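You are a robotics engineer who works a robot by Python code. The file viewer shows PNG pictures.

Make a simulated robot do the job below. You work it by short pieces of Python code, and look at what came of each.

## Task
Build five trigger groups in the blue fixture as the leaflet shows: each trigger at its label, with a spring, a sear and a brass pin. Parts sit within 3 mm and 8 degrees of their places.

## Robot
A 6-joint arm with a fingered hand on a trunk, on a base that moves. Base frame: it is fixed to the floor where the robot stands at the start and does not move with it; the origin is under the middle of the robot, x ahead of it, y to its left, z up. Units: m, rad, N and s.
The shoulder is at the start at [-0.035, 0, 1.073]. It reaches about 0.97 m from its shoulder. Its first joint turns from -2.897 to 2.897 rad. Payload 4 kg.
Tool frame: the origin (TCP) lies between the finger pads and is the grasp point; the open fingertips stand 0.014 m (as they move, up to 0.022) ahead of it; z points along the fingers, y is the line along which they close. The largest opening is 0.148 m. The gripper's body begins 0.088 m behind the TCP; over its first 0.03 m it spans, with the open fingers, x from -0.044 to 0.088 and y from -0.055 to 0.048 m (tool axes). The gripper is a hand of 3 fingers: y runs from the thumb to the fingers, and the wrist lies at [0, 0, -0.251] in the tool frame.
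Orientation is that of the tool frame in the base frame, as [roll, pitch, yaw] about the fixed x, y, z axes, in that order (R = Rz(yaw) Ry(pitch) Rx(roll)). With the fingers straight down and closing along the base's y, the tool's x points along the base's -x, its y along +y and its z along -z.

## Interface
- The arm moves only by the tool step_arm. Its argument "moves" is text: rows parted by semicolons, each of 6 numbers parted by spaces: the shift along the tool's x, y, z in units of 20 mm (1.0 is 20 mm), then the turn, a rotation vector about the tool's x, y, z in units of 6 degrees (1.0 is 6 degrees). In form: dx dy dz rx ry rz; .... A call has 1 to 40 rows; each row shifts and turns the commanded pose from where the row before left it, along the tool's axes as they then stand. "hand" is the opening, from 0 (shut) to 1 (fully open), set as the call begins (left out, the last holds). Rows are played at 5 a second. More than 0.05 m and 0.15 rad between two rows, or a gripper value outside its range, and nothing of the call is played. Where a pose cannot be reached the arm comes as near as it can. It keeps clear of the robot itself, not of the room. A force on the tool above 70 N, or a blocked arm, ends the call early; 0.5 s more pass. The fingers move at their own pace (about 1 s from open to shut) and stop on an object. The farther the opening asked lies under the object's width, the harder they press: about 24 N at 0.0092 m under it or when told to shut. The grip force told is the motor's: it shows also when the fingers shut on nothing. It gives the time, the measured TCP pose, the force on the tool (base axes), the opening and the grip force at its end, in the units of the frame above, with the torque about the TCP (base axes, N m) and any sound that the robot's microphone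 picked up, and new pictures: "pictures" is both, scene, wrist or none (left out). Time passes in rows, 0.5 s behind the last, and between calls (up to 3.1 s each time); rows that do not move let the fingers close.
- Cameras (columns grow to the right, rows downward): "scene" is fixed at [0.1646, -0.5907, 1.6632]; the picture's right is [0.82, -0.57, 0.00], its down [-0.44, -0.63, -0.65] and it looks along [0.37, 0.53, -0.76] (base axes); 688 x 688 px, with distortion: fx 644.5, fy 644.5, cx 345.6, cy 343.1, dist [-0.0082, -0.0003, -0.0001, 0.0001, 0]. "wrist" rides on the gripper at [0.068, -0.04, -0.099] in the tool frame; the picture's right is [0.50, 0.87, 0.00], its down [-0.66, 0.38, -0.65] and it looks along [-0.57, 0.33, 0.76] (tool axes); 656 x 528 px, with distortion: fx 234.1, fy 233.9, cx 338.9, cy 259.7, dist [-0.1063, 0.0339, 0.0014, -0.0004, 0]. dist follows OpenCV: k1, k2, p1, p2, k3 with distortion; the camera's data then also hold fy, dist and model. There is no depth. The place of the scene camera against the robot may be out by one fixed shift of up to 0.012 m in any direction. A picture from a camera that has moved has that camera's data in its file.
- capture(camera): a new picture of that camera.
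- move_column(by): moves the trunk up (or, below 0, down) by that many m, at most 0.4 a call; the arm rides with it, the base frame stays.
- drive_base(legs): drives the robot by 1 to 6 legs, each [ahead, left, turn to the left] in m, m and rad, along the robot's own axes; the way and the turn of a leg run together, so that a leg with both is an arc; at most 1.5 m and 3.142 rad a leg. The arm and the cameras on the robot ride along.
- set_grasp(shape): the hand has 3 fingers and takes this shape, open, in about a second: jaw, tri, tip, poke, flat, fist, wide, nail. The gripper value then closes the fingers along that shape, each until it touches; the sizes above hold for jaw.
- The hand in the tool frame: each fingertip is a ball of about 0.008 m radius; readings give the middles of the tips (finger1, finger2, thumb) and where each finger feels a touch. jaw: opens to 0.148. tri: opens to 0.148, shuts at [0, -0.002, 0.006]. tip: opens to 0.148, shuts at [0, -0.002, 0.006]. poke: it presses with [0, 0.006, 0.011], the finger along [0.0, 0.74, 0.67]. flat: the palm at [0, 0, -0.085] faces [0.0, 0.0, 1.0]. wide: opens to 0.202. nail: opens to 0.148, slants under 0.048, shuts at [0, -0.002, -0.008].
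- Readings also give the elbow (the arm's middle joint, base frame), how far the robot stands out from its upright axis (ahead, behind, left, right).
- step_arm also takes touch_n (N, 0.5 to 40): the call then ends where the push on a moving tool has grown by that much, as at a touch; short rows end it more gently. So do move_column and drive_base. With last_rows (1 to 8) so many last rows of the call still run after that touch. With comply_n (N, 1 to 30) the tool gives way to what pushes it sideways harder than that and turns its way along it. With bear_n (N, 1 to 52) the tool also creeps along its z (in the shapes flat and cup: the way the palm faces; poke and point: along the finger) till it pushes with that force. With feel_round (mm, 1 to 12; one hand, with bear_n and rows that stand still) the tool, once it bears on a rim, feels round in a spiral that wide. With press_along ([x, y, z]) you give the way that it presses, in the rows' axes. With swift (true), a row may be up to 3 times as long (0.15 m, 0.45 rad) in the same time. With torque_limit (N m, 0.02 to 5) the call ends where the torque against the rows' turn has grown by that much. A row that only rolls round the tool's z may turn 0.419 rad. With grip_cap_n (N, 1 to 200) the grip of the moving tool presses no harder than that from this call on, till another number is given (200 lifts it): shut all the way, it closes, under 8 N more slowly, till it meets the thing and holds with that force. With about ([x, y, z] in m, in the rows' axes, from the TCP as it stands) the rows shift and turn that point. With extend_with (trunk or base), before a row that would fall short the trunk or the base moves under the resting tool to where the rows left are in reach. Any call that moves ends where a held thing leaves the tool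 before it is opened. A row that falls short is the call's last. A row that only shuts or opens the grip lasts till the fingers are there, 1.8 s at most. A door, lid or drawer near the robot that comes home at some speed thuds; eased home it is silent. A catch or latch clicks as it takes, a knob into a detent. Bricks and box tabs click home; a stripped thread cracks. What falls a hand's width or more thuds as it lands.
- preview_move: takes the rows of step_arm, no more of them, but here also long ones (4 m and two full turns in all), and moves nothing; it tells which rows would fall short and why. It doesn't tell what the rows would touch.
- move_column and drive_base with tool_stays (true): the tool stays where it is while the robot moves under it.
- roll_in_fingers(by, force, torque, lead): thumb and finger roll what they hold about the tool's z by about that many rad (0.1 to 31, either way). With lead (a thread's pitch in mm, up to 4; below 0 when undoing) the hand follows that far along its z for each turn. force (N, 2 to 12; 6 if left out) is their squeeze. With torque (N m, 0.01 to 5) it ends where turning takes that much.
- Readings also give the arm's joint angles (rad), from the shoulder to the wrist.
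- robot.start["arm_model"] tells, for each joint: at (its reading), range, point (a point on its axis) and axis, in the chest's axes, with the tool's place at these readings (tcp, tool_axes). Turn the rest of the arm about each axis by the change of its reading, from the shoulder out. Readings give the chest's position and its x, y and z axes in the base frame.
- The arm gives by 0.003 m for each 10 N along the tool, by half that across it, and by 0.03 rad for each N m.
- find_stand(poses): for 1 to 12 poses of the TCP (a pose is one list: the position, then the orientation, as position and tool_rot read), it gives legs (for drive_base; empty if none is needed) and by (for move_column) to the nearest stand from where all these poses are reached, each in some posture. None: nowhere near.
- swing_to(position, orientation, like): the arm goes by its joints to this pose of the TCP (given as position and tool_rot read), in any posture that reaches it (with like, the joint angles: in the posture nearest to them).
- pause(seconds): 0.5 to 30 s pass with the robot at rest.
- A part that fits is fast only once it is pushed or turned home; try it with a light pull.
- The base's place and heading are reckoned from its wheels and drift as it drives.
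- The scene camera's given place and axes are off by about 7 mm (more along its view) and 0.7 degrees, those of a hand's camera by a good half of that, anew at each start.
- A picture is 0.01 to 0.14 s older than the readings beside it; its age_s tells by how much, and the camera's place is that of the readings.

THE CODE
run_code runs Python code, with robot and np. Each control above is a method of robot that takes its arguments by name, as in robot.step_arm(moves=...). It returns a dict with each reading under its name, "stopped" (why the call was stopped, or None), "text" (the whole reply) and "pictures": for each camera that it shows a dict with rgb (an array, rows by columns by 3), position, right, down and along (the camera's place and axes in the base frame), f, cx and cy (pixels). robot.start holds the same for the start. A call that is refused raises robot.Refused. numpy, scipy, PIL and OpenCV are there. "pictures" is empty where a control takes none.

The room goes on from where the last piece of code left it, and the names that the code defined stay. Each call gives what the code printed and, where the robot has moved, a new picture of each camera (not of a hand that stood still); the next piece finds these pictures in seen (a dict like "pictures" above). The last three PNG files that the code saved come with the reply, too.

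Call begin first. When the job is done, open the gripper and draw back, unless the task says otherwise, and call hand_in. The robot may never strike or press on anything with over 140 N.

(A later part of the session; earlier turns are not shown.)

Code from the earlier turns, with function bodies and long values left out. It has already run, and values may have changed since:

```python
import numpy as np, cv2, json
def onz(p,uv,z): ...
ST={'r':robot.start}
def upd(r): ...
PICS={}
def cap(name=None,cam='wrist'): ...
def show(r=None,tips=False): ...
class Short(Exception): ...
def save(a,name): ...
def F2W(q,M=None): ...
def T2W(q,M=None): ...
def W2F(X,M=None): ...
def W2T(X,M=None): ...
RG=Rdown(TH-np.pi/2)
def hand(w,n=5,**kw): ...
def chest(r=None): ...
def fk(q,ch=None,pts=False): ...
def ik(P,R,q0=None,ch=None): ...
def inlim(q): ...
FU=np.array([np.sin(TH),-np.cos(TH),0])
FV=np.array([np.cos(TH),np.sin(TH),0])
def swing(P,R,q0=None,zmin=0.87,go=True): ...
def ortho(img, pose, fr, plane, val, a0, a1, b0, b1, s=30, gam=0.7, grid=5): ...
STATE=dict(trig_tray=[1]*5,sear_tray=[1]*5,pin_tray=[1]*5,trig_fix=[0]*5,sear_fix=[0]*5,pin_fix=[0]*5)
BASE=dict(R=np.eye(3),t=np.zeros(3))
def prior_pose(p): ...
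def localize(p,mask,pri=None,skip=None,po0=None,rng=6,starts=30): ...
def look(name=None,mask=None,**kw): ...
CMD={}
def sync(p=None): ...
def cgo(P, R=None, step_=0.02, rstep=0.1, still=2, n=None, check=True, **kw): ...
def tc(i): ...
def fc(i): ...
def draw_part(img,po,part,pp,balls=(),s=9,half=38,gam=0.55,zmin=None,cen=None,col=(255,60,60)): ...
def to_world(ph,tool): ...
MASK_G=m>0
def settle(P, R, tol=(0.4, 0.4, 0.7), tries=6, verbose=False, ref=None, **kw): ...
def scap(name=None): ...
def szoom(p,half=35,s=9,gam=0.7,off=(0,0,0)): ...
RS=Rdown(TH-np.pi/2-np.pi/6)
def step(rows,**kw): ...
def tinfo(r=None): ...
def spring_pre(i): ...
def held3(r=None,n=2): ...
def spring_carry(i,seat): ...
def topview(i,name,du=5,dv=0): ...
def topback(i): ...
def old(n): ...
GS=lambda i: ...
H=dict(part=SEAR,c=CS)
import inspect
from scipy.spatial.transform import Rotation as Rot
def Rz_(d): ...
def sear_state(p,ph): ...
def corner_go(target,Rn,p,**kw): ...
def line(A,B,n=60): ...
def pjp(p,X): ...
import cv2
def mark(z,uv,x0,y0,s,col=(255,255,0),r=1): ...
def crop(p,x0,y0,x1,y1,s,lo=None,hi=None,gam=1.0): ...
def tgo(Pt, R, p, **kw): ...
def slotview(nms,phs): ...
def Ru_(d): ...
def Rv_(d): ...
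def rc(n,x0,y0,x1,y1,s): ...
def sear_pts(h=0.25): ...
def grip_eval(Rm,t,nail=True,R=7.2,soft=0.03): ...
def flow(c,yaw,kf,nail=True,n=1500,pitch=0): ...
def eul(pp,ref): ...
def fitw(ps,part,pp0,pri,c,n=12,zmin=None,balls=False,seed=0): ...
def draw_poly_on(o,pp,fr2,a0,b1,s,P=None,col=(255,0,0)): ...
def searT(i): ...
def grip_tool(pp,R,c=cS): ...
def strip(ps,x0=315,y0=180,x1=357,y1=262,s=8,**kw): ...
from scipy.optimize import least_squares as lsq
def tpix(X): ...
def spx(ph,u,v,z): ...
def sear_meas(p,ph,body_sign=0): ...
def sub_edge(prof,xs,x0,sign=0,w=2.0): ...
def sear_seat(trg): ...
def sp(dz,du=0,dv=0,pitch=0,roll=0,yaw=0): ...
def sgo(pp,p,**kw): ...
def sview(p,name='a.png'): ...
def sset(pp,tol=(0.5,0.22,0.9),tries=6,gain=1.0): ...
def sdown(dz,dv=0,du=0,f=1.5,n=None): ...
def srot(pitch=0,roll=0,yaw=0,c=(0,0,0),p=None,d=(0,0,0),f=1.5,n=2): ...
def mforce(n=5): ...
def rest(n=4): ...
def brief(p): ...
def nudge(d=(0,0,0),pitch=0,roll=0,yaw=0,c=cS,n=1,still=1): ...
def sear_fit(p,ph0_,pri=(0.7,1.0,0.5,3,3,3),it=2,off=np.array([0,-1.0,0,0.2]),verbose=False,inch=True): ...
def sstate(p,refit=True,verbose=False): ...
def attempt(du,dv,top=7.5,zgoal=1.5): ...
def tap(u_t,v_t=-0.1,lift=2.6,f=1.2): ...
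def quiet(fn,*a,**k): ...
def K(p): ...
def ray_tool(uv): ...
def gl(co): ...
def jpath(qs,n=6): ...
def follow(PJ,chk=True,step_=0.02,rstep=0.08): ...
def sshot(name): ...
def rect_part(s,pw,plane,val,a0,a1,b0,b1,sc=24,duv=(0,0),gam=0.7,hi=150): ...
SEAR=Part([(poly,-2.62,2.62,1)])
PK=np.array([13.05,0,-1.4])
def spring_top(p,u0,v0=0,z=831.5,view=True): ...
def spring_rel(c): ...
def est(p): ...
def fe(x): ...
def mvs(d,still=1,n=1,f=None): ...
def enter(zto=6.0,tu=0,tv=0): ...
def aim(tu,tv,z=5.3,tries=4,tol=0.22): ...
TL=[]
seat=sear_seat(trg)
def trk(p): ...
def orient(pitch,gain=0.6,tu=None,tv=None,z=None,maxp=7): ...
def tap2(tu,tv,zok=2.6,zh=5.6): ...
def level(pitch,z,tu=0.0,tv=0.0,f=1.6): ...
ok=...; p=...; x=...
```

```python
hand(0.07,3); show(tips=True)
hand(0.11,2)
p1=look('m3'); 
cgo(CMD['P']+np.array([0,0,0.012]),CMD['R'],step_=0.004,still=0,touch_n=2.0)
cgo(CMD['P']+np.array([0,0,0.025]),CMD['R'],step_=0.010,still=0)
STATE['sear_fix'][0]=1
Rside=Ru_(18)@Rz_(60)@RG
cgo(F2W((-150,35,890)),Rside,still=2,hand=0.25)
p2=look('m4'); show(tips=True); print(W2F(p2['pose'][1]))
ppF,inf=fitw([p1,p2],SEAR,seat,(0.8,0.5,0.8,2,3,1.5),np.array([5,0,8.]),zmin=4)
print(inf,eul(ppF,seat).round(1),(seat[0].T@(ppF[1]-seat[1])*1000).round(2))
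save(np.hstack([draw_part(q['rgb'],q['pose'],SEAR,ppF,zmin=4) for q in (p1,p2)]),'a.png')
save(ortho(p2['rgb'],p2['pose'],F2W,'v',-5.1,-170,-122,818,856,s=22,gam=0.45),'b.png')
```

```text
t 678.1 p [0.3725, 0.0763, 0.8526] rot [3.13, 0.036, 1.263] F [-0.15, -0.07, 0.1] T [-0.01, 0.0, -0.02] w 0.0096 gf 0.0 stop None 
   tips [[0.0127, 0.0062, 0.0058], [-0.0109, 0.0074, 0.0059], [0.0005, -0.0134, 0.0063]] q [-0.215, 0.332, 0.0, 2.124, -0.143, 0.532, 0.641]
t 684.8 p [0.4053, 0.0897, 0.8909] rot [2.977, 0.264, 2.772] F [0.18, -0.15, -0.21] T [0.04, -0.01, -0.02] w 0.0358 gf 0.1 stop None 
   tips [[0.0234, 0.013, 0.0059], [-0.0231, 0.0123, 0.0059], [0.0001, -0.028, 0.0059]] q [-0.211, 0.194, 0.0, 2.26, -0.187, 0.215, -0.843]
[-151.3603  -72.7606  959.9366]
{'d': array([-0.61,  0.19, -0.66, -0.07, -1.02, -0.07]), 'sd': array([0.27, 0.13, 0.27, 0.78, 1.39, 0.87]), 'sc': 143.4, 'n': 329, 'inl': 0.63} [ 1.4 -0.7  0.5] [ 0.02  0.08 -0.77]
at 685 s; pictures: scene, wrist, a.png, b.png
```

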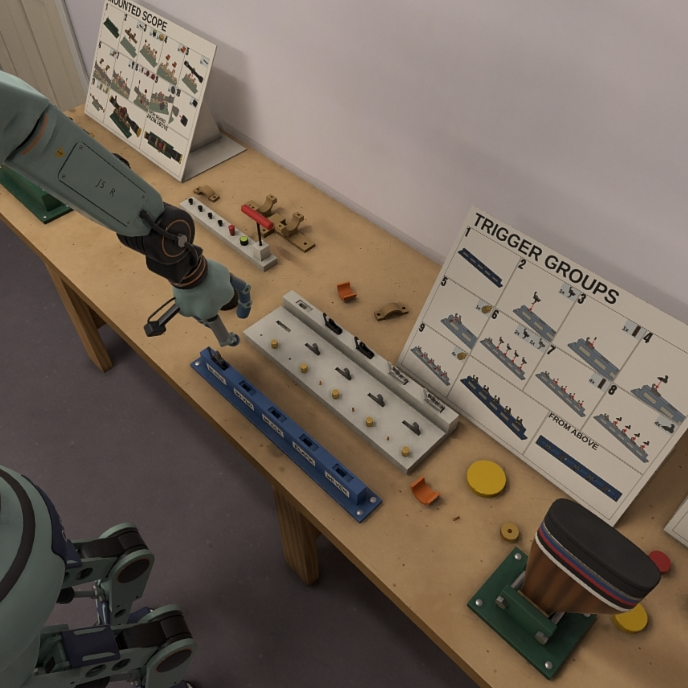

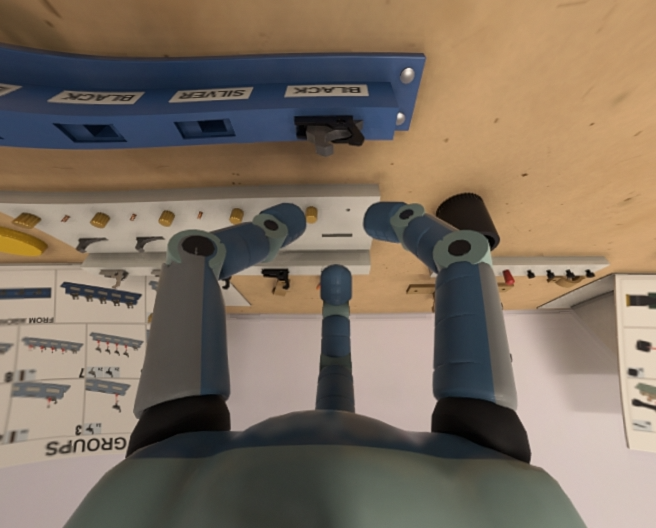

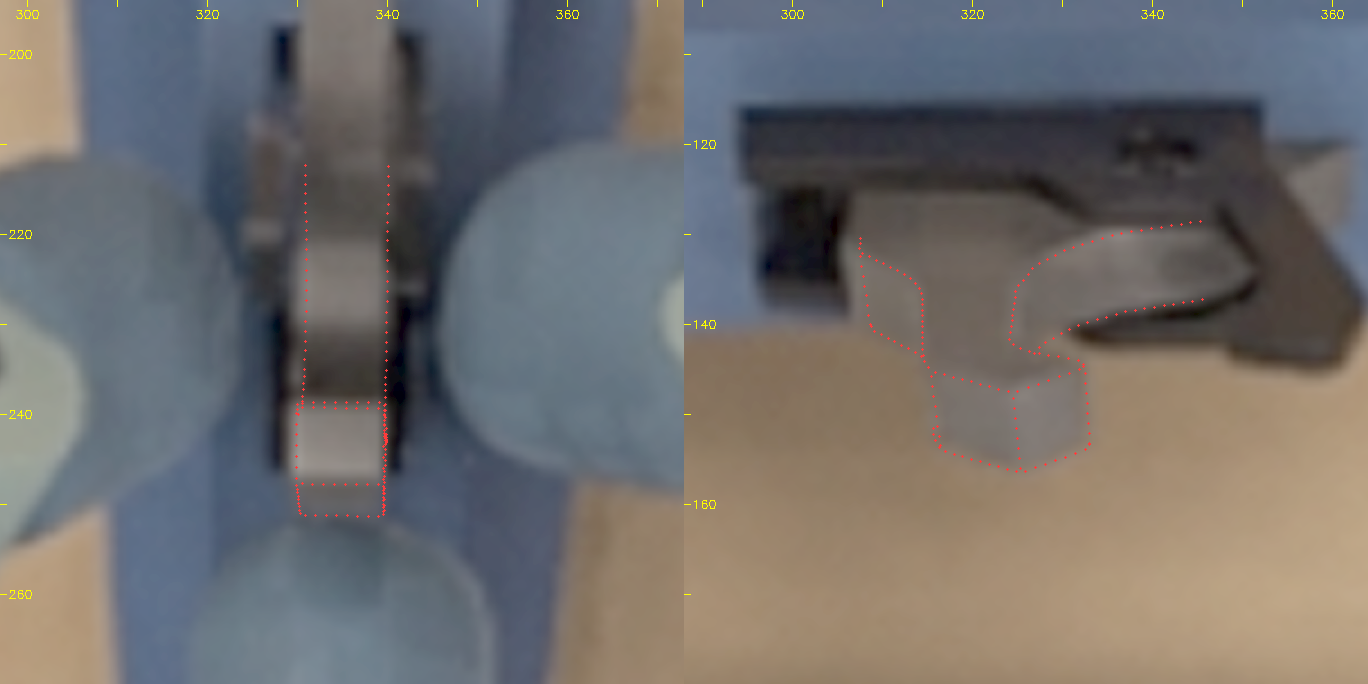

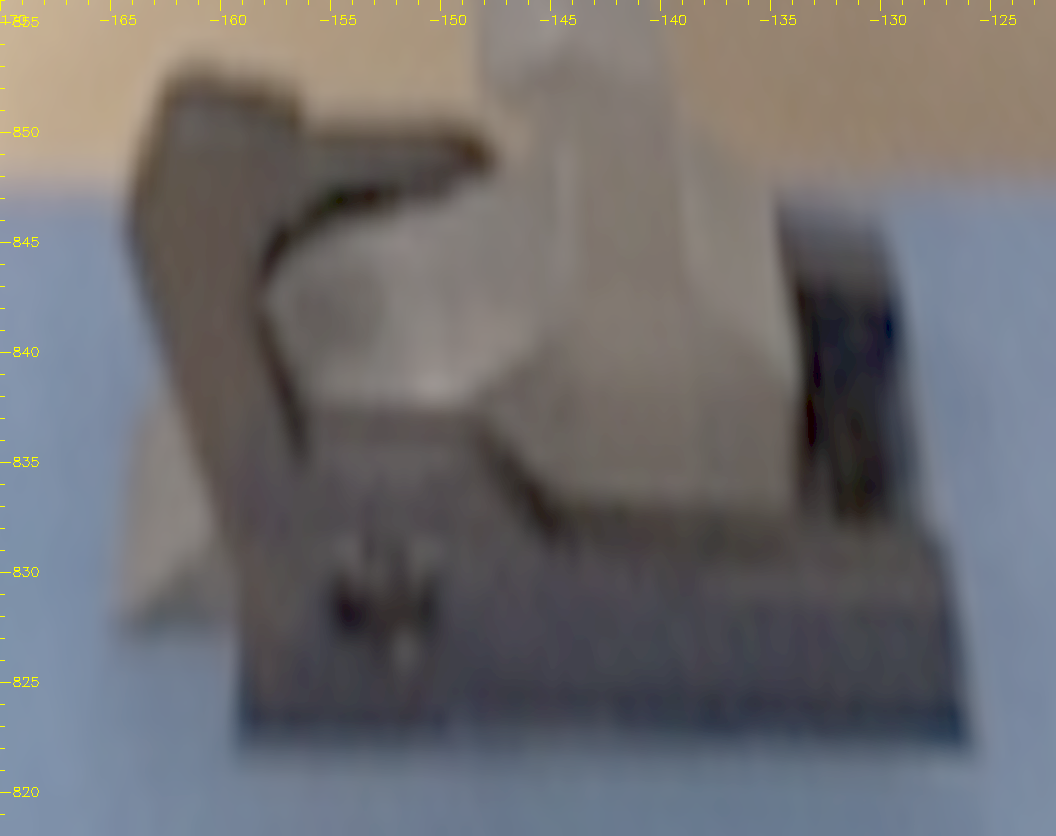

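```python
print(BASE)
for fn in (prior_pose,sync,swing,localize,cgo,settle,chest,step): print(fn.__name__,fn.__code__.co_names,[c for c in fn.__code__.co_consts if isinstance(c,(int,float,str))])
def Rhor(spin=0,down=0):
    # tool z along +V; camera straight up at spin=0; positive spin turns the camera toward +u (right)
    z=np.array(FV,float); cam=np.array([0.866,-0.5,0]); 
    up_=np.array([0,0,1.]); rt=np.array(FU,float)
    cd=np.cos(np.radians(spin))*up_+np.sin(np.radians(spin))*rt
    A=np.array([cam,np.cross([0,0,1.],cam),[0,0,1.]]).T; B=np.array([cd,np.cross(z,cd),z]).T
    return Ru_(-down)@B@np.linalg.inv(A)
def orth(R): U,_,V=np.linalg.svd(R); return U@V
qU=np.array([-0.16,0.9,0,2.1,0,-1.5,-1.0])
for back in (0.10,0.14,0.18):
    for spin in (-60,60,180):
        for i in (0,4):
            R=orth(Rhor(spin)); P=F2W((fc(i)-8.2,-45,829.25))+np.array([back,0,0])
            out=ik(P,R,qU); q=out[0] if isinstance(out,tuple) else out
            print(back,spin,i,q.round(2),'err %.4f'%np.linalg.norm(fk(q)[0]-P),inlim(q))
    P=T2W((tc(0)+23,18,813))+np.array([back,0,0]); out=ik(P,RS,np.array([-0.1,0.4,0,1.6,0,0.9,0.5])); q=out[0] if isinstance(out,tuple) else out
    print('   pick',q.round(2),np.linalg.norm(fk(q)[0]-P).round(4))
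```

```text
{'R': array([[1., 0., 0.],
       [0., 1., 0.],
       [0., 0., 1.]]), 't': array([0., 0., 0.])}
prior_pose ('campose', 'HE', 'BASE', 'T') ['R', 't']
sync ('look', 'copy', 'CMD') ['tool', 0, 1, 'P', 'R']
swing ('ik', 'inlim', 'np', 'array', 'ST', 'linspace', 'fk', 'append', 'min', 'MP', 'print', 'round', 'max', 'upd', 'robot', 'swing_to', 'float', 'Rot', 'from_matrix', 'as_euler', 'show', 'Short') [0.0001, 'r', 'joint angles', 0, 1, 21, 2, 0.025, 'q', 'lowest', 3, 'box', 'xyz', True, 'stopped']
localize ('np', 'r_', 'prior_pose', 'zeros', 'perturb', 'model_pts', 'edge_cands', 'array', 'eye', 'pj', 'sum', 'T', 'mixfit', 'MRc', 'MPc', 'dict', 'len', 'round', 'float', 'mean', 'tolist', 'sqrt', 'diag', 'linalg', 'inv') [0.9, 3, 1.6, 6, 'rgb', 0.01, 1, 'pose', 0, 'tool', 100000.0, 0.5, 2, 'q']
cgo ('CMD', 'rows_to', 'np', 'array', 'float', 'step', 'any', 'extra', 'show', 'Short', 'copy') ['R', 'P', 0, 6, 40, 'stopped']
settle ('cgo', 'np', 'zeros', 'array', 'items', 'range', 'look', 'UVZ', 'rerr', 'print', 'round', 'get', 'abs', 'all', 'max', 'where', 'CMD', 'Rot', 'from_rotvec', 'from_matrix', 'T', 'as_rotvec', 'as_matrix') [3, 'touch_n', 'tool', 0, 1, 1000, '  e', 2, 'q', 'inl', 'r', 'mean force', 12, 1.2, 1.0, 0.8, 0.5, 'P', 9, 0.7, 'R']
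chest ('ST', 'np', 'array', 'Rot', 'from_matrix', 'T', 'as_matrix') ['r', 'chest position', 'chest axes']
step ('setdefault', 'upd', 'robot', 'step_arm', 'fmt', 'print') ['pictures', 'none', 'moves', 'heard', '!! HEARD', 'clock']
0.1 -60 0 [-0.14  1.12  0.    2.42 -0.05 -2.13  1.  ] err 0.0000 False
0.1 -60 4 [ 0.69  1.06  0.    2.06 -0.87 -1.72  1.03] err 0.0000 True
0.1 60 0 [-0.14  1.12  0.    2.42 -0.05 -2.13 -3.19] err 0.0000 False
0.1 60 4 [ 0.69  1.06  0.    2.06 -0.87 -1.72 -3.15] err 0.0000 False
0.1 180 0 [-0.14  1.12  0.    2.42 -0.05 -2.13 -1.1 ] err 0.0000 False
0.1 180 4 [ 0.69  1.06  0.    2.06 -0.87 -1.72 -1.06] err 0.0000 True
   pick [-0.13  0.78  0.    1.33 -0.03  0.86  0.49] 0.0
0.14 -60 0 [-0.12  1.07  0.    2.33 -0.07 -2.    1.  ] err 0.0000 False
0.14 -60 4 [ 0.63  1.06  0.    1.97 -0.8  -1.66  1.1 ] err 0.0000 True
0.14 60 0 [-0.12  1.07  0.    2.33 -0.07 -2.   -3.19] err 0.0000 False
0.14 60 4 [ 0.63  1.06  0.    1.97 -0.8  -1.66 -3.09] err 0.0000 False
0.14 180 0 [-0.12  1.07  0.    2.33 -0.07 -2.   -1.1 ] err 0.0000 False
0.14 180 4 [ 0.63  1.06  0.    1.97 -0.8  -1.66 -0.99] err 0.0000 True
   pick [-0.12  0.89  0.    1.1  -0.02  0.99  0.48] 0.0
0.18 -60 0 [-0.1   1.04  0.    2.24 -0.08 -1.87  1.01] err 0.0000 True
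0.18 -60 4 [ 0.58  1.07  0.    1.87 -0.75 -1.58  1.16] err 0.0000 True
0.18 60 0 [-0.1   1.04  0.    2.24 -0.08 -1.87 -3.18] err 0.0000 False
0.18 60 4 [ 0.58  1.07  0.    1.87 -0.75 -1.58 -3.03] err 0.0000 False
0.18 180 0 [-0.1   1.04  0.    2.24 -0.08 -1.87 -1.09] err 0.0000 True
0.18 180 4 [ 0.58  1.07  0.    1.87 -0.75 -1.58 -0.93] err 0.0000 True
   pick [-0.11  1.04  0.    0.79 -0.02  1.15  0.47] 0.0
at 685 s; pictures: none, as the robot has not moved
```

```python
q=PICS['m1']
for uv in [(65,178),(20,190),(110,172),(30,292)]:
    print(uv,np.round(onz(q,uv,0.0),2),np.round(onz(q,uv,0.2),2))
cgo(np.array([0.42,0.08,1.02]),RG,still=0)
Rback=Rz_(-120)@RG
cgo(np.array([0.42,0.08,1.02]),Rz_(-60)@RG,still=0)
cgo(np.array([0.42,0.08,1.02]),Rback,still=1)
show(tips=True)
w=cap('back')
print(np.round(w['along'],2))
```

```text
(65, 178) [-0.76 -0.48  0.  ] [-0.52 -0.37  0.2 ]
(20, 190) [-0.98 -0.58  0.  ] [-0.7  -0.44  0.2 ]
(110, 172) [-0.55 -0.42  0.  ] [-0.36 -0.32  0.2 ]
(30, 292) [-1.46 -1.38  0.  ] [-1.08 -1.08  0.2 ]
t 692.6 p [0.418, 0.0782, 1.0202] rot [-3.138, 0.006, -0.347] F [-1.1, 0.7, 0.6] T [-0.01, 0.03, 0.03] w 0.0358 gf 0.0 stop None 
   tips [[0.0234, 0.013, 0.0059], [-0.0231, 0.0123, 0.0059], [0.0001, -0.028, 0.0059]] q [-0.185, 0.134, 0.0, 1.822, -0.031, 1.023, 2.115]
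[-0.65 -0.11 -0.76]
at 693 s; pictures: scene, wrist
```

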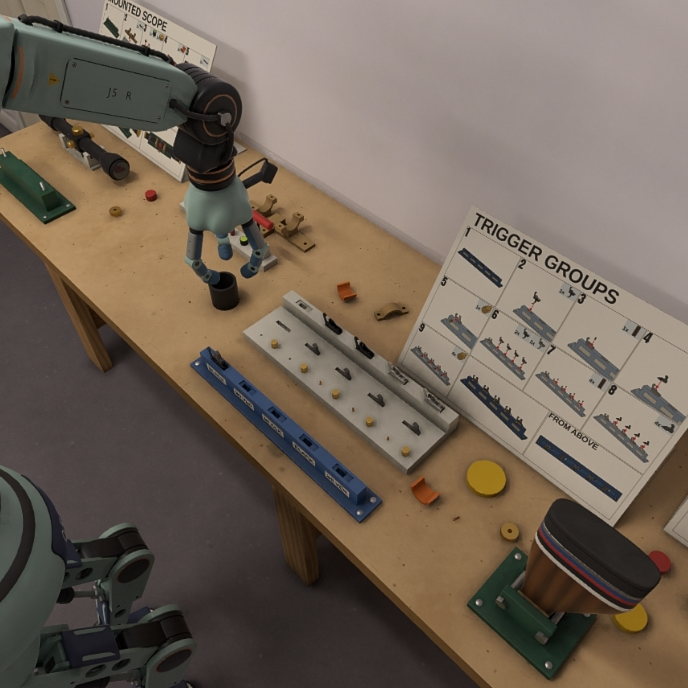

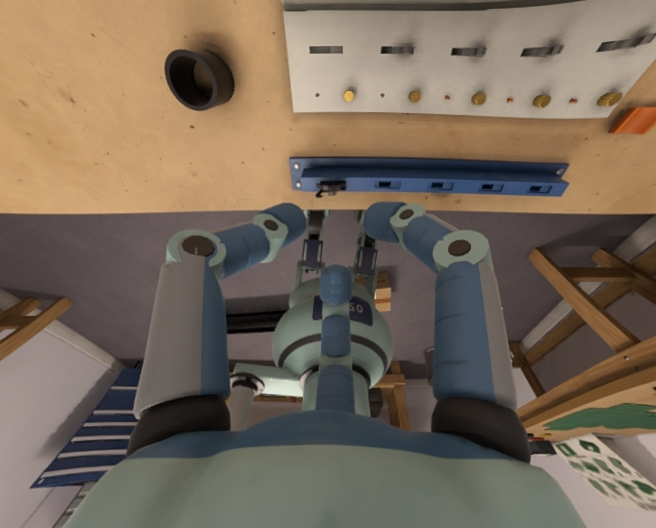

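```python
w=PICS['back']
save(crop(w,215,200,445,420,4,gam=0.6),'a.png')
for nm,uv in [('black near edge',(278,311)),('black near edge L',(230,313)),('black far',(270,331)),('box',(380,273)),('box2',(390,273)),('table leg',(395,362)),('wheel L',(315,212)),('wheel R',(362,212))]:
    print(nm,np.round(onz(w,uv,0.0),2),np.round(onz(w,uv,0.08),2))
print(ST['r']['stands out'])
```

```text
black near edge [-1.08  0.31  0.  ] [-0.96  0.29  0.08]
black near edge L [-1.19  0.7   0.  ] [-1.07  0.66  0.08]
black far [-1.39  0.38  0.  ] [-1.26  0.36  0.08]
box [-0.53 -0.37  0.  ] [-0.45 -0.33  0.08]
box2 [-0.51 -0.43  0.  ] [-0.44 -0.39  0.08]
table leg [-1.76 -0.91  0.  ] [-1.6  -0.84  0.08]
wheel L [-0.15  0.11  0.  ] [-0.1   0.11  0.08]
wheel R [-0.1  -0.14  0.  ] [-0.06 -0.12  0.08]
[0.526, 0.302, 0.354, 0.26]
at 693 s; pictures: a.png
```

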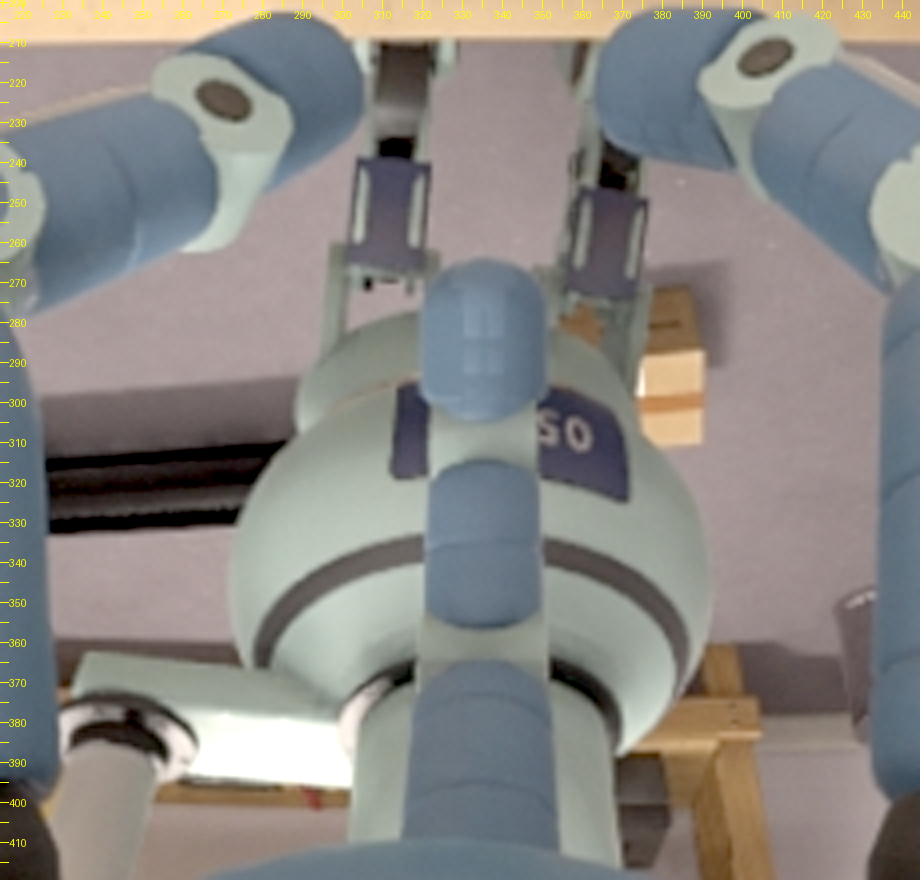

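```python
cgo(np.array([0.50,0.08,1.0]),Rz_(-70)@RG,still=0)
cgo(np.array([0.56,0.08,0.98]),RS,still=1)
p=look(); print(W2F(p['tool'][0]), p['q'])
def drive(legs):
    r=robot.drive_base(legs=legs); upd(r) if 'upd' in globals() else None
    ST['r']=r
    for l in r['text'].splitlines():
        if any(k in l for k in ('robot x','stopped','heard','position','chest','bump')): print('   ',l)
    return r
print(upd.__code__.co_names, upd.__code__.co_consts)
r=drive([[-0.185,0,0]])
print(CMD)
w=cap('d1')
save(w['rgb'],'a.png')
```

```text
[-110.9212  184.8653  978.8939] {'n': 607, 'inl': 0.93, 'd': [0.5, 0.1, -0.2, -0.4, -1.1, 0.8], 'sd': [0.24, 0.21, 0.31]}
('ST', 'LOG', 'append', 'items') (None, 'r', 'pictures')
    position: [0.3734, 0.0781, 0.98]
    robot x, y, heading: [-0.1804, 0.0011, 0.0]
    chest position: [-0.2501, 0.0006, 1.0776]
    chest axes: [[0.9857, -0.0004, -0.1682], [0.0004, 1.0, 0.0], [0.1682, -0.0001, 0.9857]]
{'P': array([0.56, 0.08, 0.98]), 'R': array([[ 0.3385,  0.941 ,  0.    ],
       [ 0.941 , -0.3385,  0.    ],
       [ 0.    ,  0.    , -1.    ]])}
at 699 s; pictures: scene, wrist, a.png
```

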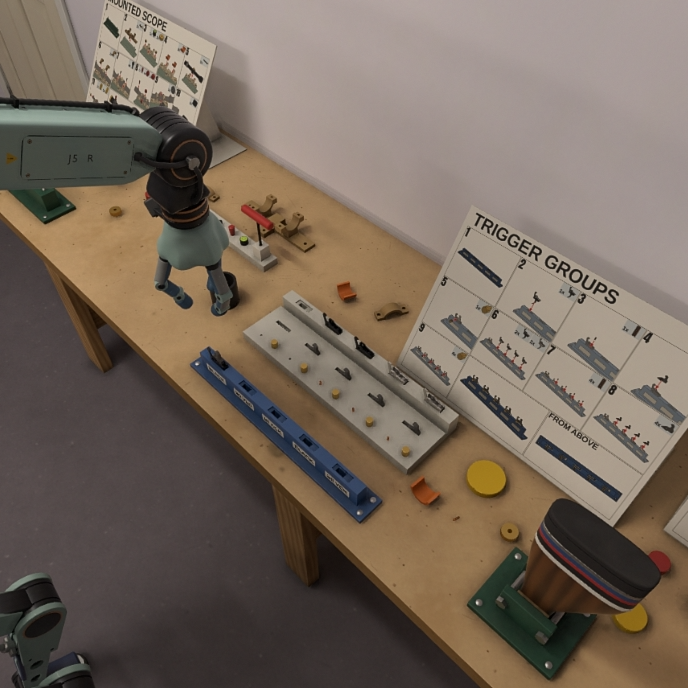

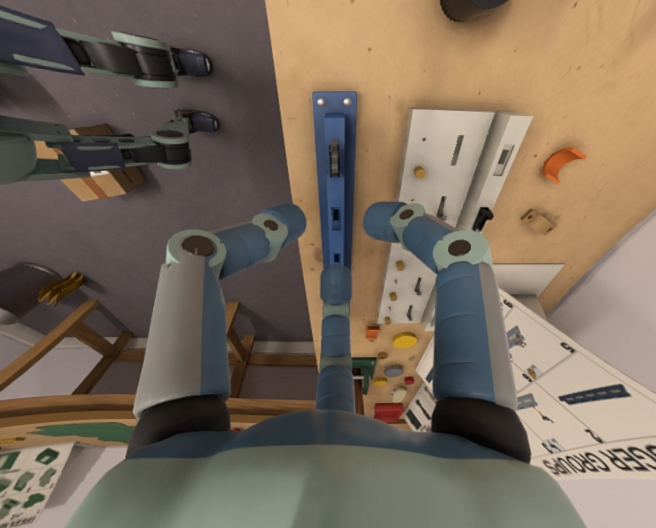

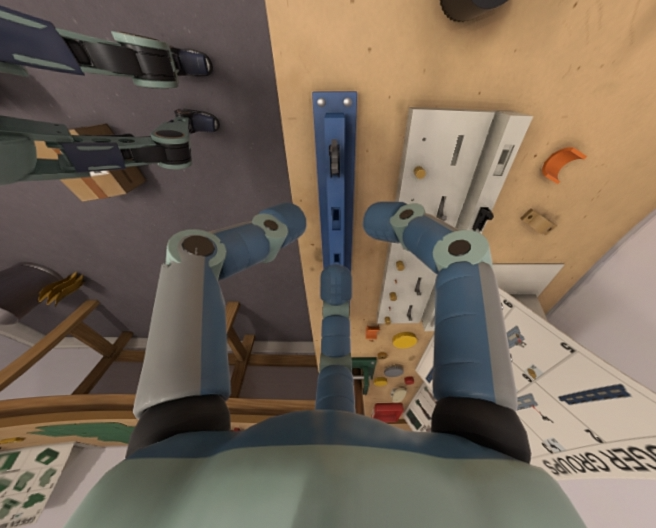

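```python
def rebase(names,verbose=True):
    for it in range(3):
        A=[];Bp=[];rv=[]
        for n in names:
            q=PICS[n]
            localize(q,MASK_G,pri=np.array([6,6,2,3,3,10.])*(1 if it==0 else 0.3),rng=12 if it==0 else 6,starts=60)
            pr=prior_pose(q); po=q['pose']
            # rotation about z that takes the prior camera to the located one
            dR=po[0].T@pr[0]; rv.append(Rot.from_matrix(dR).as_rotvec()[2]); A.append(pr[1]); Bp.append(po[1])
            if verbose: print(it,n,q['q'],((po[1]-pr[1])*1000).round(1),(Rot.from_matrix(dR).as_rotvec()*1000).round(1))
        dR=Rot.from_rotvec([0,0,np.mean(rv)]).as_matrix(); t=np.mean(np.array(Bp)-np.array(A)@dR.T,0); 
        BASE['R']=dR@BASE['R']; BASE['t']=dR@BASE['t']+t
    print(BASE['t'].round(4),Rot.from_matrix(BASE['R']).as_rotvec().round(4))
import dis as _d
ins=[(i.opname,i.argval) for i in _d.get_instructions(localize)][:45]; print(ins)
print([(i.opname,i.argval) for i in _d.get_instructions(prior_pose)])
```

```text
[('RESUME', 0), ('LOAD_FAST', 'pri'), ('POP_JUMP_IF_NOT_NONE', 66), ('LOAD_GLOBAL', 'np'), ('LOAD_ATTR', 'r_'), ('LOAD_CONST', 0.9), ('BUILD_LIST', 1), ('LOAD_CONST', 3), ('BINARY_OP', 5), ('LOAD_CONST', 1.6), ('BUILD_LIST', 1), ('LOAD_CONST', 3), ('BINARY_OP', 5), ('BUILD_TUPLE', 2), ('BINARY_SUBSCR', None), ('JUMP_FORWARD', 68), ('LOAD_FAST', 'pri'), ('STORE_FAST', 'pri'), ('LOAD_FAST', 'po0'), ('COPY', 1), ('TO_BOOL', None), ('POP_JUMP_IF_TRUE', 108), ('POP_TOP', None), ('LOAD_GLOBAL', 'prior_pose'), ('LOAD_FAST', 'p'), ('CALL', 1), ('STORE_FAST', 'po0'), ('LOAD_GLOBAL', 'np'), ('LOAD_ATTR', 'zeros'), ('LOAD_CONST', 6), ('CALL', 1), ('STORE_FAST', 'd'), ('LOAD_FAST_LOAD_FAST', ('rng', 'starts')), ('LOAD_CONST', (1.2, 0.7, 0.4, 0.3, 0.25, 0.25)), ('BUILD_TUPLE',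 3), ('LOAD_CONST', (2, 1, (0.3, 0.25, 0.25, 0.25))), ('BUILD_TUPLE', 2), ('GET_ITER', None), ('FOR_ITER', 554), ('UNPACK_SEQUENCE', 3), ('STORE_FAST_STORE_FAST', ('r_', 'ns')), ('STORE_FAST', 'scl'), ('LOAD_GLOBAL', 'perturb'), ('LOAD_FAST_LOAD_FAST', ('po0', 'd')), ('CALL', 2)]
[('RESUME', 0), ('LOAD_GLOBAL', 'campose'), ('LOAD_FAST', 'p'), ('LOAD_GLOBAL', 'HE'), ('CALL', 2), ('UNPACK_SEQUENCE', 2), ('STORE_FAST_STORE_FAST', ('Rc', 'pc')), ('LOAD_FAST', 'Rc'), ('LOAD_GLOBAL', 'BASE'), ('LOAD_CONST', 'R'), ('BINARY_SUBSCR', None), ('LOAD_ATTR', 'T'), ('BINARY_OP', 4), ('LOAD_GLOBAL', 'BASE'), ('LOAD_CONST', 'R'), ('BINARY_SUBSCR', None), ('LOAD_FAST', 'pc'), ('BINARY_OP', 4), ('LOAD_GLOBAL', 'BASE'), ('LOAD_CONST', 't'), ('BINARY_SUBSCR', None), ('BINARY_OP', 0), ('BUILD_TUPLE', 2), ('RETURN_VALUE', None)]
at 699 s; pictures: none, as the robot has not moved
```

```python
def rebase(names,verbose=True,first=5.0):
    for it in range(3):
        A=[];Bp=[];rv=[]
        for n in names:
            q=PICS[n]
            localize(q,MASK_G,pri=np.array([1,1,1,1.6,1.6,1.6])*(first if it==0 else 1.5),rng=12 if it==0 else 6,starts=80)
            pr=prior_pose(q); po=q['pose']
            dR=po[0].T@pr[0]; rv.append(Rot.from_matrix(dR).as_rotvec()[2]); A.append(pr[1]); Bp.append(po[1])
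            if verbose: print(it,n,q['q'],((po[1]-pr[1])*1000).round(1),(Rot.from_matrix(dR).as_rotvec()*1000).round(1))
        dR=Rot.from_rotvec([0,0,np.mean(rv)]).as_matrix(); t=np.mean(np.array(Bp)-np.array(A)@dR.T,0); t[2]=0
        BASE['R']=dR@BASE['R']; BASE['t']=dR@BASE['t']+t
    print('BASE',BASE['t'].round(4),Rot.from_matrix(BASE['R']).as_rotvec().round(4))
rebase(['d1'])
sync(); print(W2F(CMD['P']))
```

```text
0 d1 {'n': 568, 'inl': 0.93, 'd': [1.3, 1.5, 0.5, 1.9, 0.8, 1.6], 'sd': [0.68, 0.43, 0.63]} [ 1.5 -1.3  0.6] [-2.2  1.3  0.6]
1 d1 {'n': 568, 'inl': 0.92, 'd': [-0.3, 0.5, -0.2, 1.1, 0.3, 0.5], 'sd': [0.36, 0.35, 0.38]} [-0.3 -0.3  0.5] [-1.2  0.3  0.2]
2 d1 {'n': 568, 'inl': 0.93, 'd': [-0.1, 0.4, -0.3, 0.9, 0.2, 0.4], 'sd': [0.36, 0.35, 0.38]} [-0.  -0.1  0.5] [-1.   0.2  0.2]
BASE [ 0.0013 -0.002   0.    ] [0.    0.    0.001]
[-143.3612    2.5283  979.5405]
at 699 s; pictures: none, as the robot has not moved
```

```python
def PIN(i): return np.array([tc(i)+23.0,18.0])
def mvto(P,R,**kw): return cgo(P,R,**kw)
cgo(T2W((PIN(0)[0]+50,18,900)),RS,still=0,hand=0.16,step_=0.025)
cgo(T2W((PIN(0)[0]+50,18,860)),RS,still=2)
p=look('n1'); print(W2T(p['tool'][0]),p['q'])
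def disc_fit(p,fr,u0,v0,z,r0=5.7,half=10,sc=20):
    U,V=np.meshgrid(np.arange(u0-half,u0+half,1/sc),np.arange(v0+half,v0-half,-1/sc))
    X=np.array([fr((0,0,z))])+(U.reshape(-1,1)*np.array(FU)+V.reshape(-1,1)*np.array(FV))/1000
    uv=pjp(p,X).reshape(U.shape+(2,)).astype(np.float32)
    im=cv2.remap(p['rgb'],uv[...,0],uv[...,1],cv2.INTER_CUBIC).astype(float)
    y=(im[...,0]-im[...,2])/(im.mean(2)+20)
    thr=0.5*(np.median(y[:20])+np.median(y[half*sc-40:half*sc+40,half*sc-40:half*sc+40]))
    m=(cv2.GaussianBlur(y,(0,0),2)>thr).astype(np.uint8)
    cs,_=cv2.findContours(m,cv2.RETR_EXTERNAL,cv2.CHAIN_APPROX_NONE); c=max(cs,key=len)[:,0].astype(float)
    pts=np.c_[u0-half+c[:,0]/sc,v0+half-c[:,1]/sc]
    cam=(W2T if fr is T2W else W2F)(p['pose'][1]); dirv=np.array([u0,v0])-cam[:2]
    if np.linalg.norm(dirv)>3:
        dirv/=np.linalg.norm(dirv); pts=pts[(pts-[u0,v0])@dirv>-1.0]
    s=lsq(lambda x:np.linalg.norm(pts-x[:2],axis=1)-x[2],[u0,v0,r0],loss='soft_l1',f_scale=0.2)
    img=(np.clip(im/230,0,1)*255).astype(np.uint8).copy()
    cv2.circle(img,(int((s.x[0]-u0+half)*sc),int((v0+half-s.x[1])*sc)),int(s.x[2]*sc),(0,0,255),1)
    return s.x,img
x1,im1=disc_fit(p,T2W,*PIN(0),809.5); print(x1)
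x2,im2=disc_fit(PICS['m1'],T2W,*PIN(0),809.5); print(x2)
x3,im3=disc_fit(p,T2W,*PIN(1),809.5); print(x3,PIN(1))
save(np.hstack([im1,im2,im3]),'a.png')
```

```text
[-78.0826  15.9357 859.4033] {'n': 803, 'inl': 0.88, 'd': [-0.5, -0.9, -0.5, -1.3, 0.9, 0.3], 'sd': [0.11, 0.15, 0.08]}
[-128.7432   18.0974    5.5551]
[-128.6411   17.6032    5.6182]
[-53.5423  18.0974   5.5645] [-53.0514  18.    ]
at 702 s; pictures: scene, wrist, a.png
```

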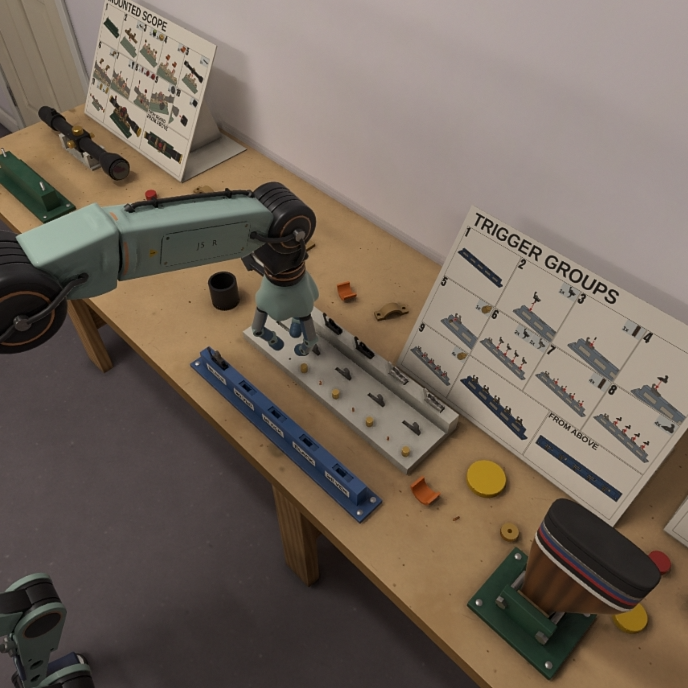

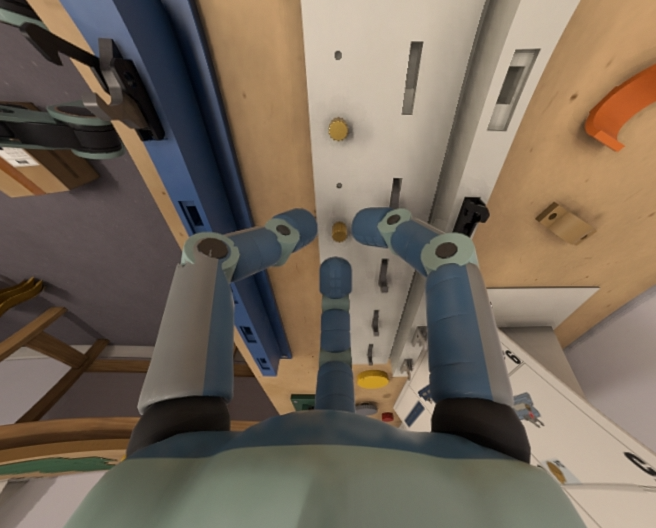

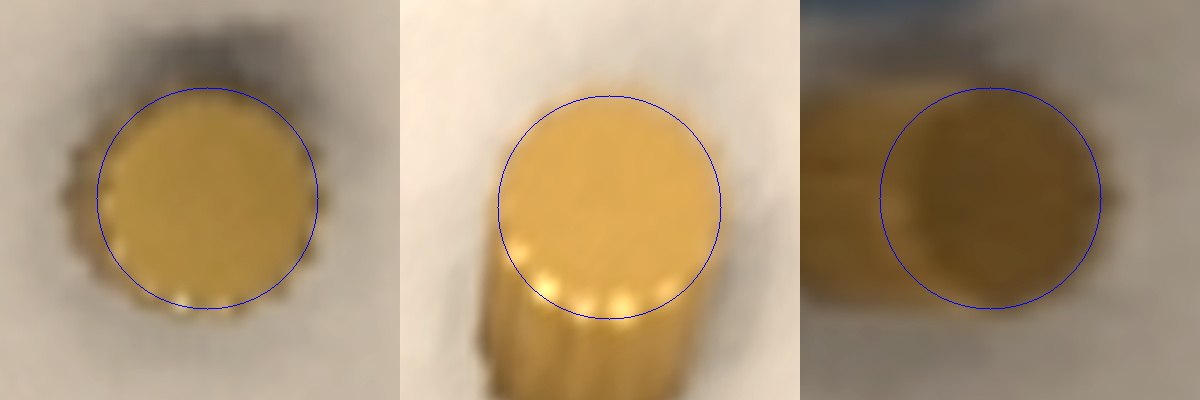

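```python
PU=np.array([-128.7,17.9])
FC=np.array([0.0,0.3,0])  # centre of the fingers in the tool frame is about here (mm)
settle(T2W((*PU,832)),RS,verbose=True,tol=(0.5,0.5,1.5))
try:
    cgo(CMD['P']+np.array([0,0,-0.0185]),CMD['R'],step_=0.004,still=2,touch_n=1.5)
except Short: print('touch'); sync()
try: settle(T2W((*PU,813.2)),RS,verbose=True,tries=3,tol=(0.5,0.5,0.7))
except Short: print('touch'); sync()
pA=look('n2'); print(W2T(pA['tool'][0])); show(tips=True)
hand(0.0,6,grip_cap_n=5); show(tips=True)
pB=look('n3'); print(W2T(pB['tool'][0]))
save(strip([pA,pB],305,200,365,275,8),'a.png')
```

```text
e [ 0.93 -0.28 -1.38] [-2.4  4.1 -2.8] 0.86 [0.04, 0.4, -0.09]
  e [ 0.08  0.39 -0.28] [-1.6  4.8 -3.1] 0.82 [0.0, -0.46, 0.54]
  e [-0.71  0.    0.8 ] [-1.1  4.1 -3.6] 0.86 [0.39, -0.47, 0.17]
  e [-0.71 -0.05 -0.09] [-2.   4.9 -3.3] 0.86 [0.1, -0.65, 0.57]
  e [ 0.71 -0.12 -0.06] [-0.9  4.8 -3. ] 0.86 [0.15, -0.46, 0.09]
[-127.988    17.7836  813.1369]
t 707.0 p [0.4744, 0.0762, 0.8139] rot [-3.138, -0.004, 1.222] F [0.15, -0.46, 0.09] T [0.01, 0.02, -0.04] w 0.0237 gf 0.1 stop None 
   tips [[0.0179, 0.0103, 0.006], [-0.0168, 0.0104, 0.0057], [0.0001, -0.0201, 0.0059]] q [-0.108, 1.065, 0.0, 0.73, -0.016, 1.182, 0.463]
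t 709.0 p [0.4744, 0.0762, 0.8138] rot [-3.138, -0.004, 1.222] F [0.05, -0.02, 0.46] T [0.02, -0.02, 0.01] w 0.0083 gf 4.7 stop None {'touch': [[0.0058, 0.0033, 0.007], [-0.005, 0.0022, 0.0061], [0.0011, -0.0061, 0.0066]]}
   tips [[0.01, 0.0062, 0.0057], [-0.0101, 0.0052, 0.0063], [0.0002, -0.0126, 0.006]] q [-0.108, 1.065, 0.0, 0.73, -0.016, 1.18, 0.463]
[-128.066    17.7746  813.072 ]
at 709 s; pictures: scene, wrist, a.png
```

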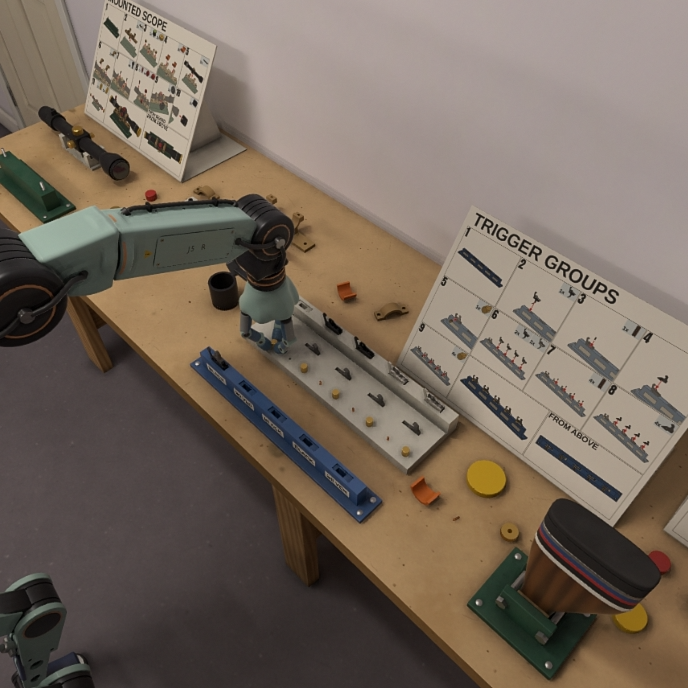

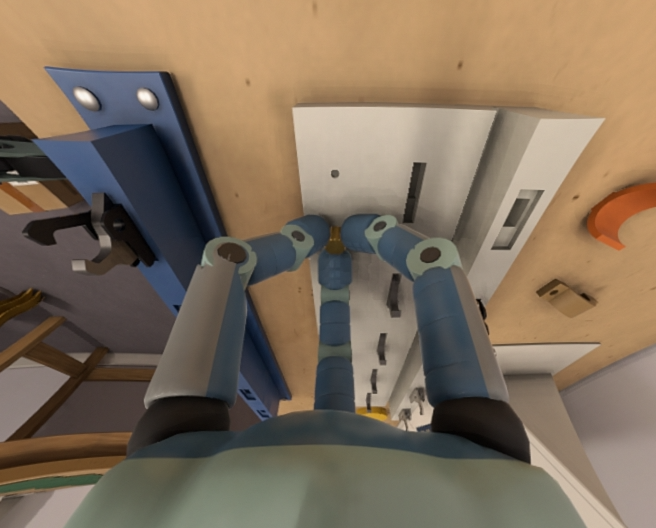

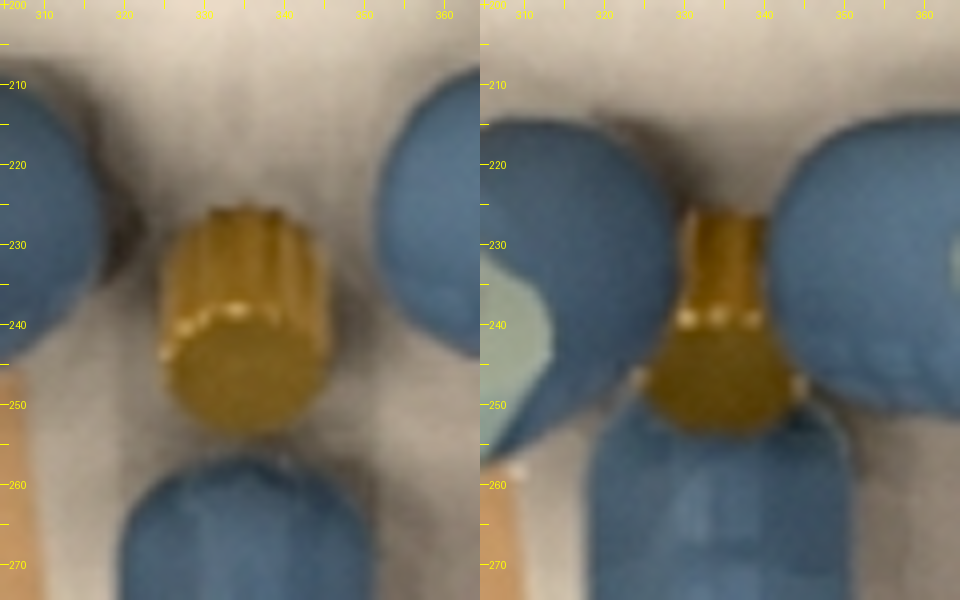

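```python
try:
    cgo(CMD['P']+np.array([0,0,0.006]),CMD['R'],step_=0.002,still=1,touch_n=3)
    show(tips=True)
    cgo(CMD['P']+np.array([0,0,0.016]),CMD['R'],step_=0.004,still=1,touch_n=3)
except Short: print('touch'); sync()
show(tips=True)
STATE['pin_tray'][0]=0
pC=look('n4'); print(W2T(pC['tool'][0]))
cgo(CMD['P']+np.array([0,0,0.020]),CMD['R'],step_=0.007,still=1); show(tips=True)
pD=look('n5')
save(strip([pB,pC,pD],315,195,355,265,10),'a.png')
```

```text
t 710.2 p [0.4748, 0.0762, 0.821] rot [-3.138, -0.004, 1.222] F [-0.4, 0.2, 0.5] T [0.02, -0.02, -0.04] w 0.0089 gf 5.4 stop None {'touch': [[0.0068, 0.0027, 0.0057], [-0.0051, 0.0018, 0.0056], [0.0011, -0.0065, 0.0064]]}
   tips [[0.0115, 0.0066, 0.0059], [-0.0101, 0.0052, 0.0063], [0.0002, -0.0126, 0.006]] q [-0.11, 1.052, 0.0, 0.735, -0.016, 1.187, 0.463]
t 711.6 p [0.4735, 0.0766, 0.8357] rot [-3.138, -0.004, 1.222] F [-0.6, 0.4, -0.1] T [0.0, -0.01, 0.02] w 0.0089 gf 5.2 stop None {'touch': [[0.0062, 0.0027, 0.0058], [-0.0032, 0.0019, 0.0061], [0.0012, -0.0062, 0.006]]}
   tips [[0.0115, 0.0066, 0.0059], [-0.0101, 0.0052, 0.0063], [0.0002, -0.0126, 0.006]] q [-0.11, 1.03, 0.0, 0.737, -0.016, 1.21, 0.463]
[-128.606    17.1971  835.2731]
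t 712.7 p [0.4752, 0.0765, 0.8568] rot [-3.138, -0.004, 1.222] F [0.1, 0.1, -1.3] T [0.01, 0.02, -0.06] w 0.0089 gf 5.2 stop None {'touch': [[0.0062, 0.0027, 0.0065], [-0.0039, 0.0028, 0.006], [0.0009, -0.0055, 0.006]]}
   tips [[0.0115, 0.0066, 0.0059], [-0.0101, 0.0052, 0.0063], [0.0002, -0.0126, 0.006]] q [-0.11, 1.009, 0.0, 0.721, -0.016, 1.246, 0.463]
at 713 s; pictures: scene, wrist, a.png
```

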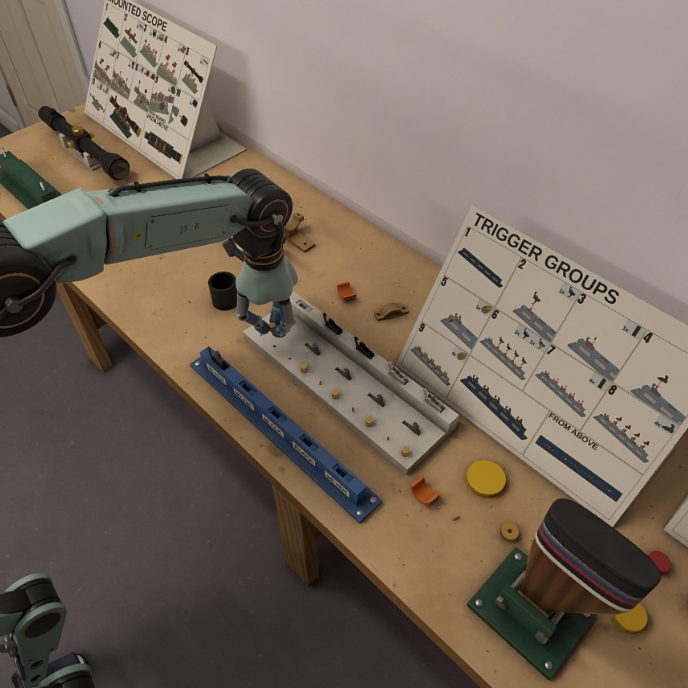

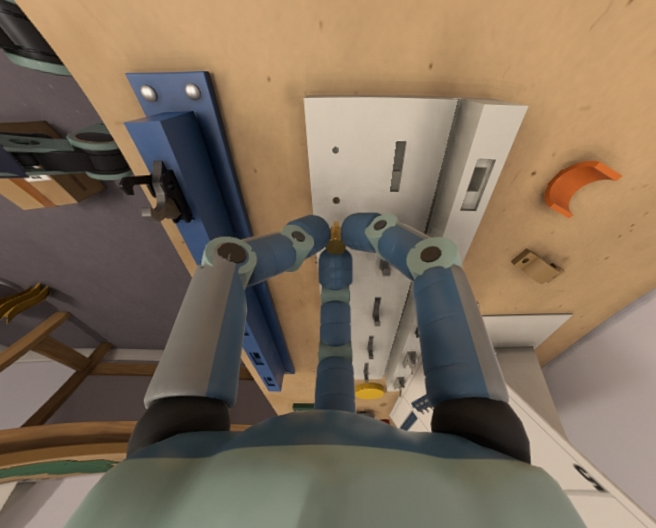

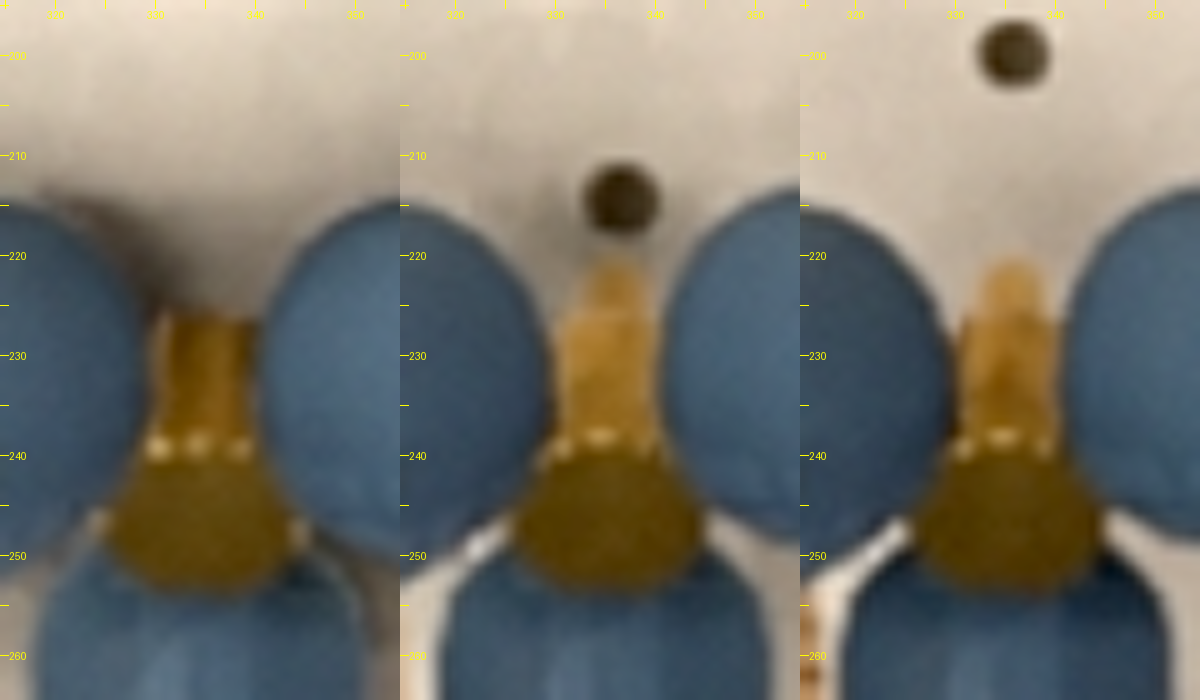

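```python
camd=np.array([0.866,-0.5,0]); latd=np.array([0.5,0.866,0])
phP=(pD['tool'])
top=pB['tool'][1].T@(T2W((*PU,809.5))-pB['tool'][0])*1000; print('head top in tool at pick',top.round(2))
def tp_(a,l,z): return tpix((a*camd+l*latd+np.array([0,0,z]))/1000)[0]
for a in (0,-0.5):
    print(a,'top disc near/far',tp_(a+5.7,0.3,3.6).round(1),tp_(a-5.7,0.3,3.6).round(1),'head bottom',tp_(a+5.7,0.3,16.5).round(1),[ (L,r,tp_(a+r,0.3,16.5+L).round(1)) for L in (10,11,12) for r in (2.4,1.5)])
cgo(F2W((-150,20,950)),RS,still=0,step_=0.025)
R1=orth(Rhor(180,10)); P1=F2W((-152,-20,935))
qU=np.array([-0.1,0.9,0,2.1,0,-1.5,-1.1])
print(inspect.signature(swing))
swing(P1,R1,qU,go=False)
```

```text
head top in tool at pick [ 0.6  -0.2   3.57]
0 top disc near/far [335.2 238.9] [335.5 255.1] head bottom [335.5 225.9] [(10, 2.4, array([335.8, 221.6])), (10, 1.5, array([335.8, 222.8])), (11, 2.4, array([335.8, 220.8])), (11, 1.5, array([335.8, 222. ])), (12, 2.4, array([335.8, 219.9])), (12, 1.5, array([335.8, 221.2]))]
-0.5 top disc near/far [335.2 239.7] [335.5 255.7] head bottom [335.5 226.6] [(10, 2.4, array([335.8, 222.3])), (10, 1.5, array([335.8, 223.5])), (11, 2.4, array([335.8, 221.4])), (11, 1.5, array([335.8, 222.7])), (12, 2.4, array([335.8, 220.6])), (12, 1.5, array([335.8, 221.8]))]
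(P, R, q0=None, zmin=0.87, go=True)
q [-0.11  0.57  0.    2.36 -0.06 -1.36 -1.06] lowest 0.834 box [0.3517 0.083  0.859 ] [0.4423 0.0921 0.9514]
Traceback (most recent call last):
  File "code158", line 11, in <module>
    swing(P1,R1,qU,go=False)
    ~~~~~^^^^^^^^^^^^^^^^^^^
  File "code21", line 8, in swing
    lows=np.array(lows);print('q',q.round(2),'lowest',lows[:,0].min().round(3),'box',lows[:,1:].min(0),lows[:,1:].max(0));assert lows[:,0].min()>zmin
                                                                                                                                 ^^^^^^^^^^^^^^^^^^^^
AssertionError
at 715 s; pictures: scene, wrist
```

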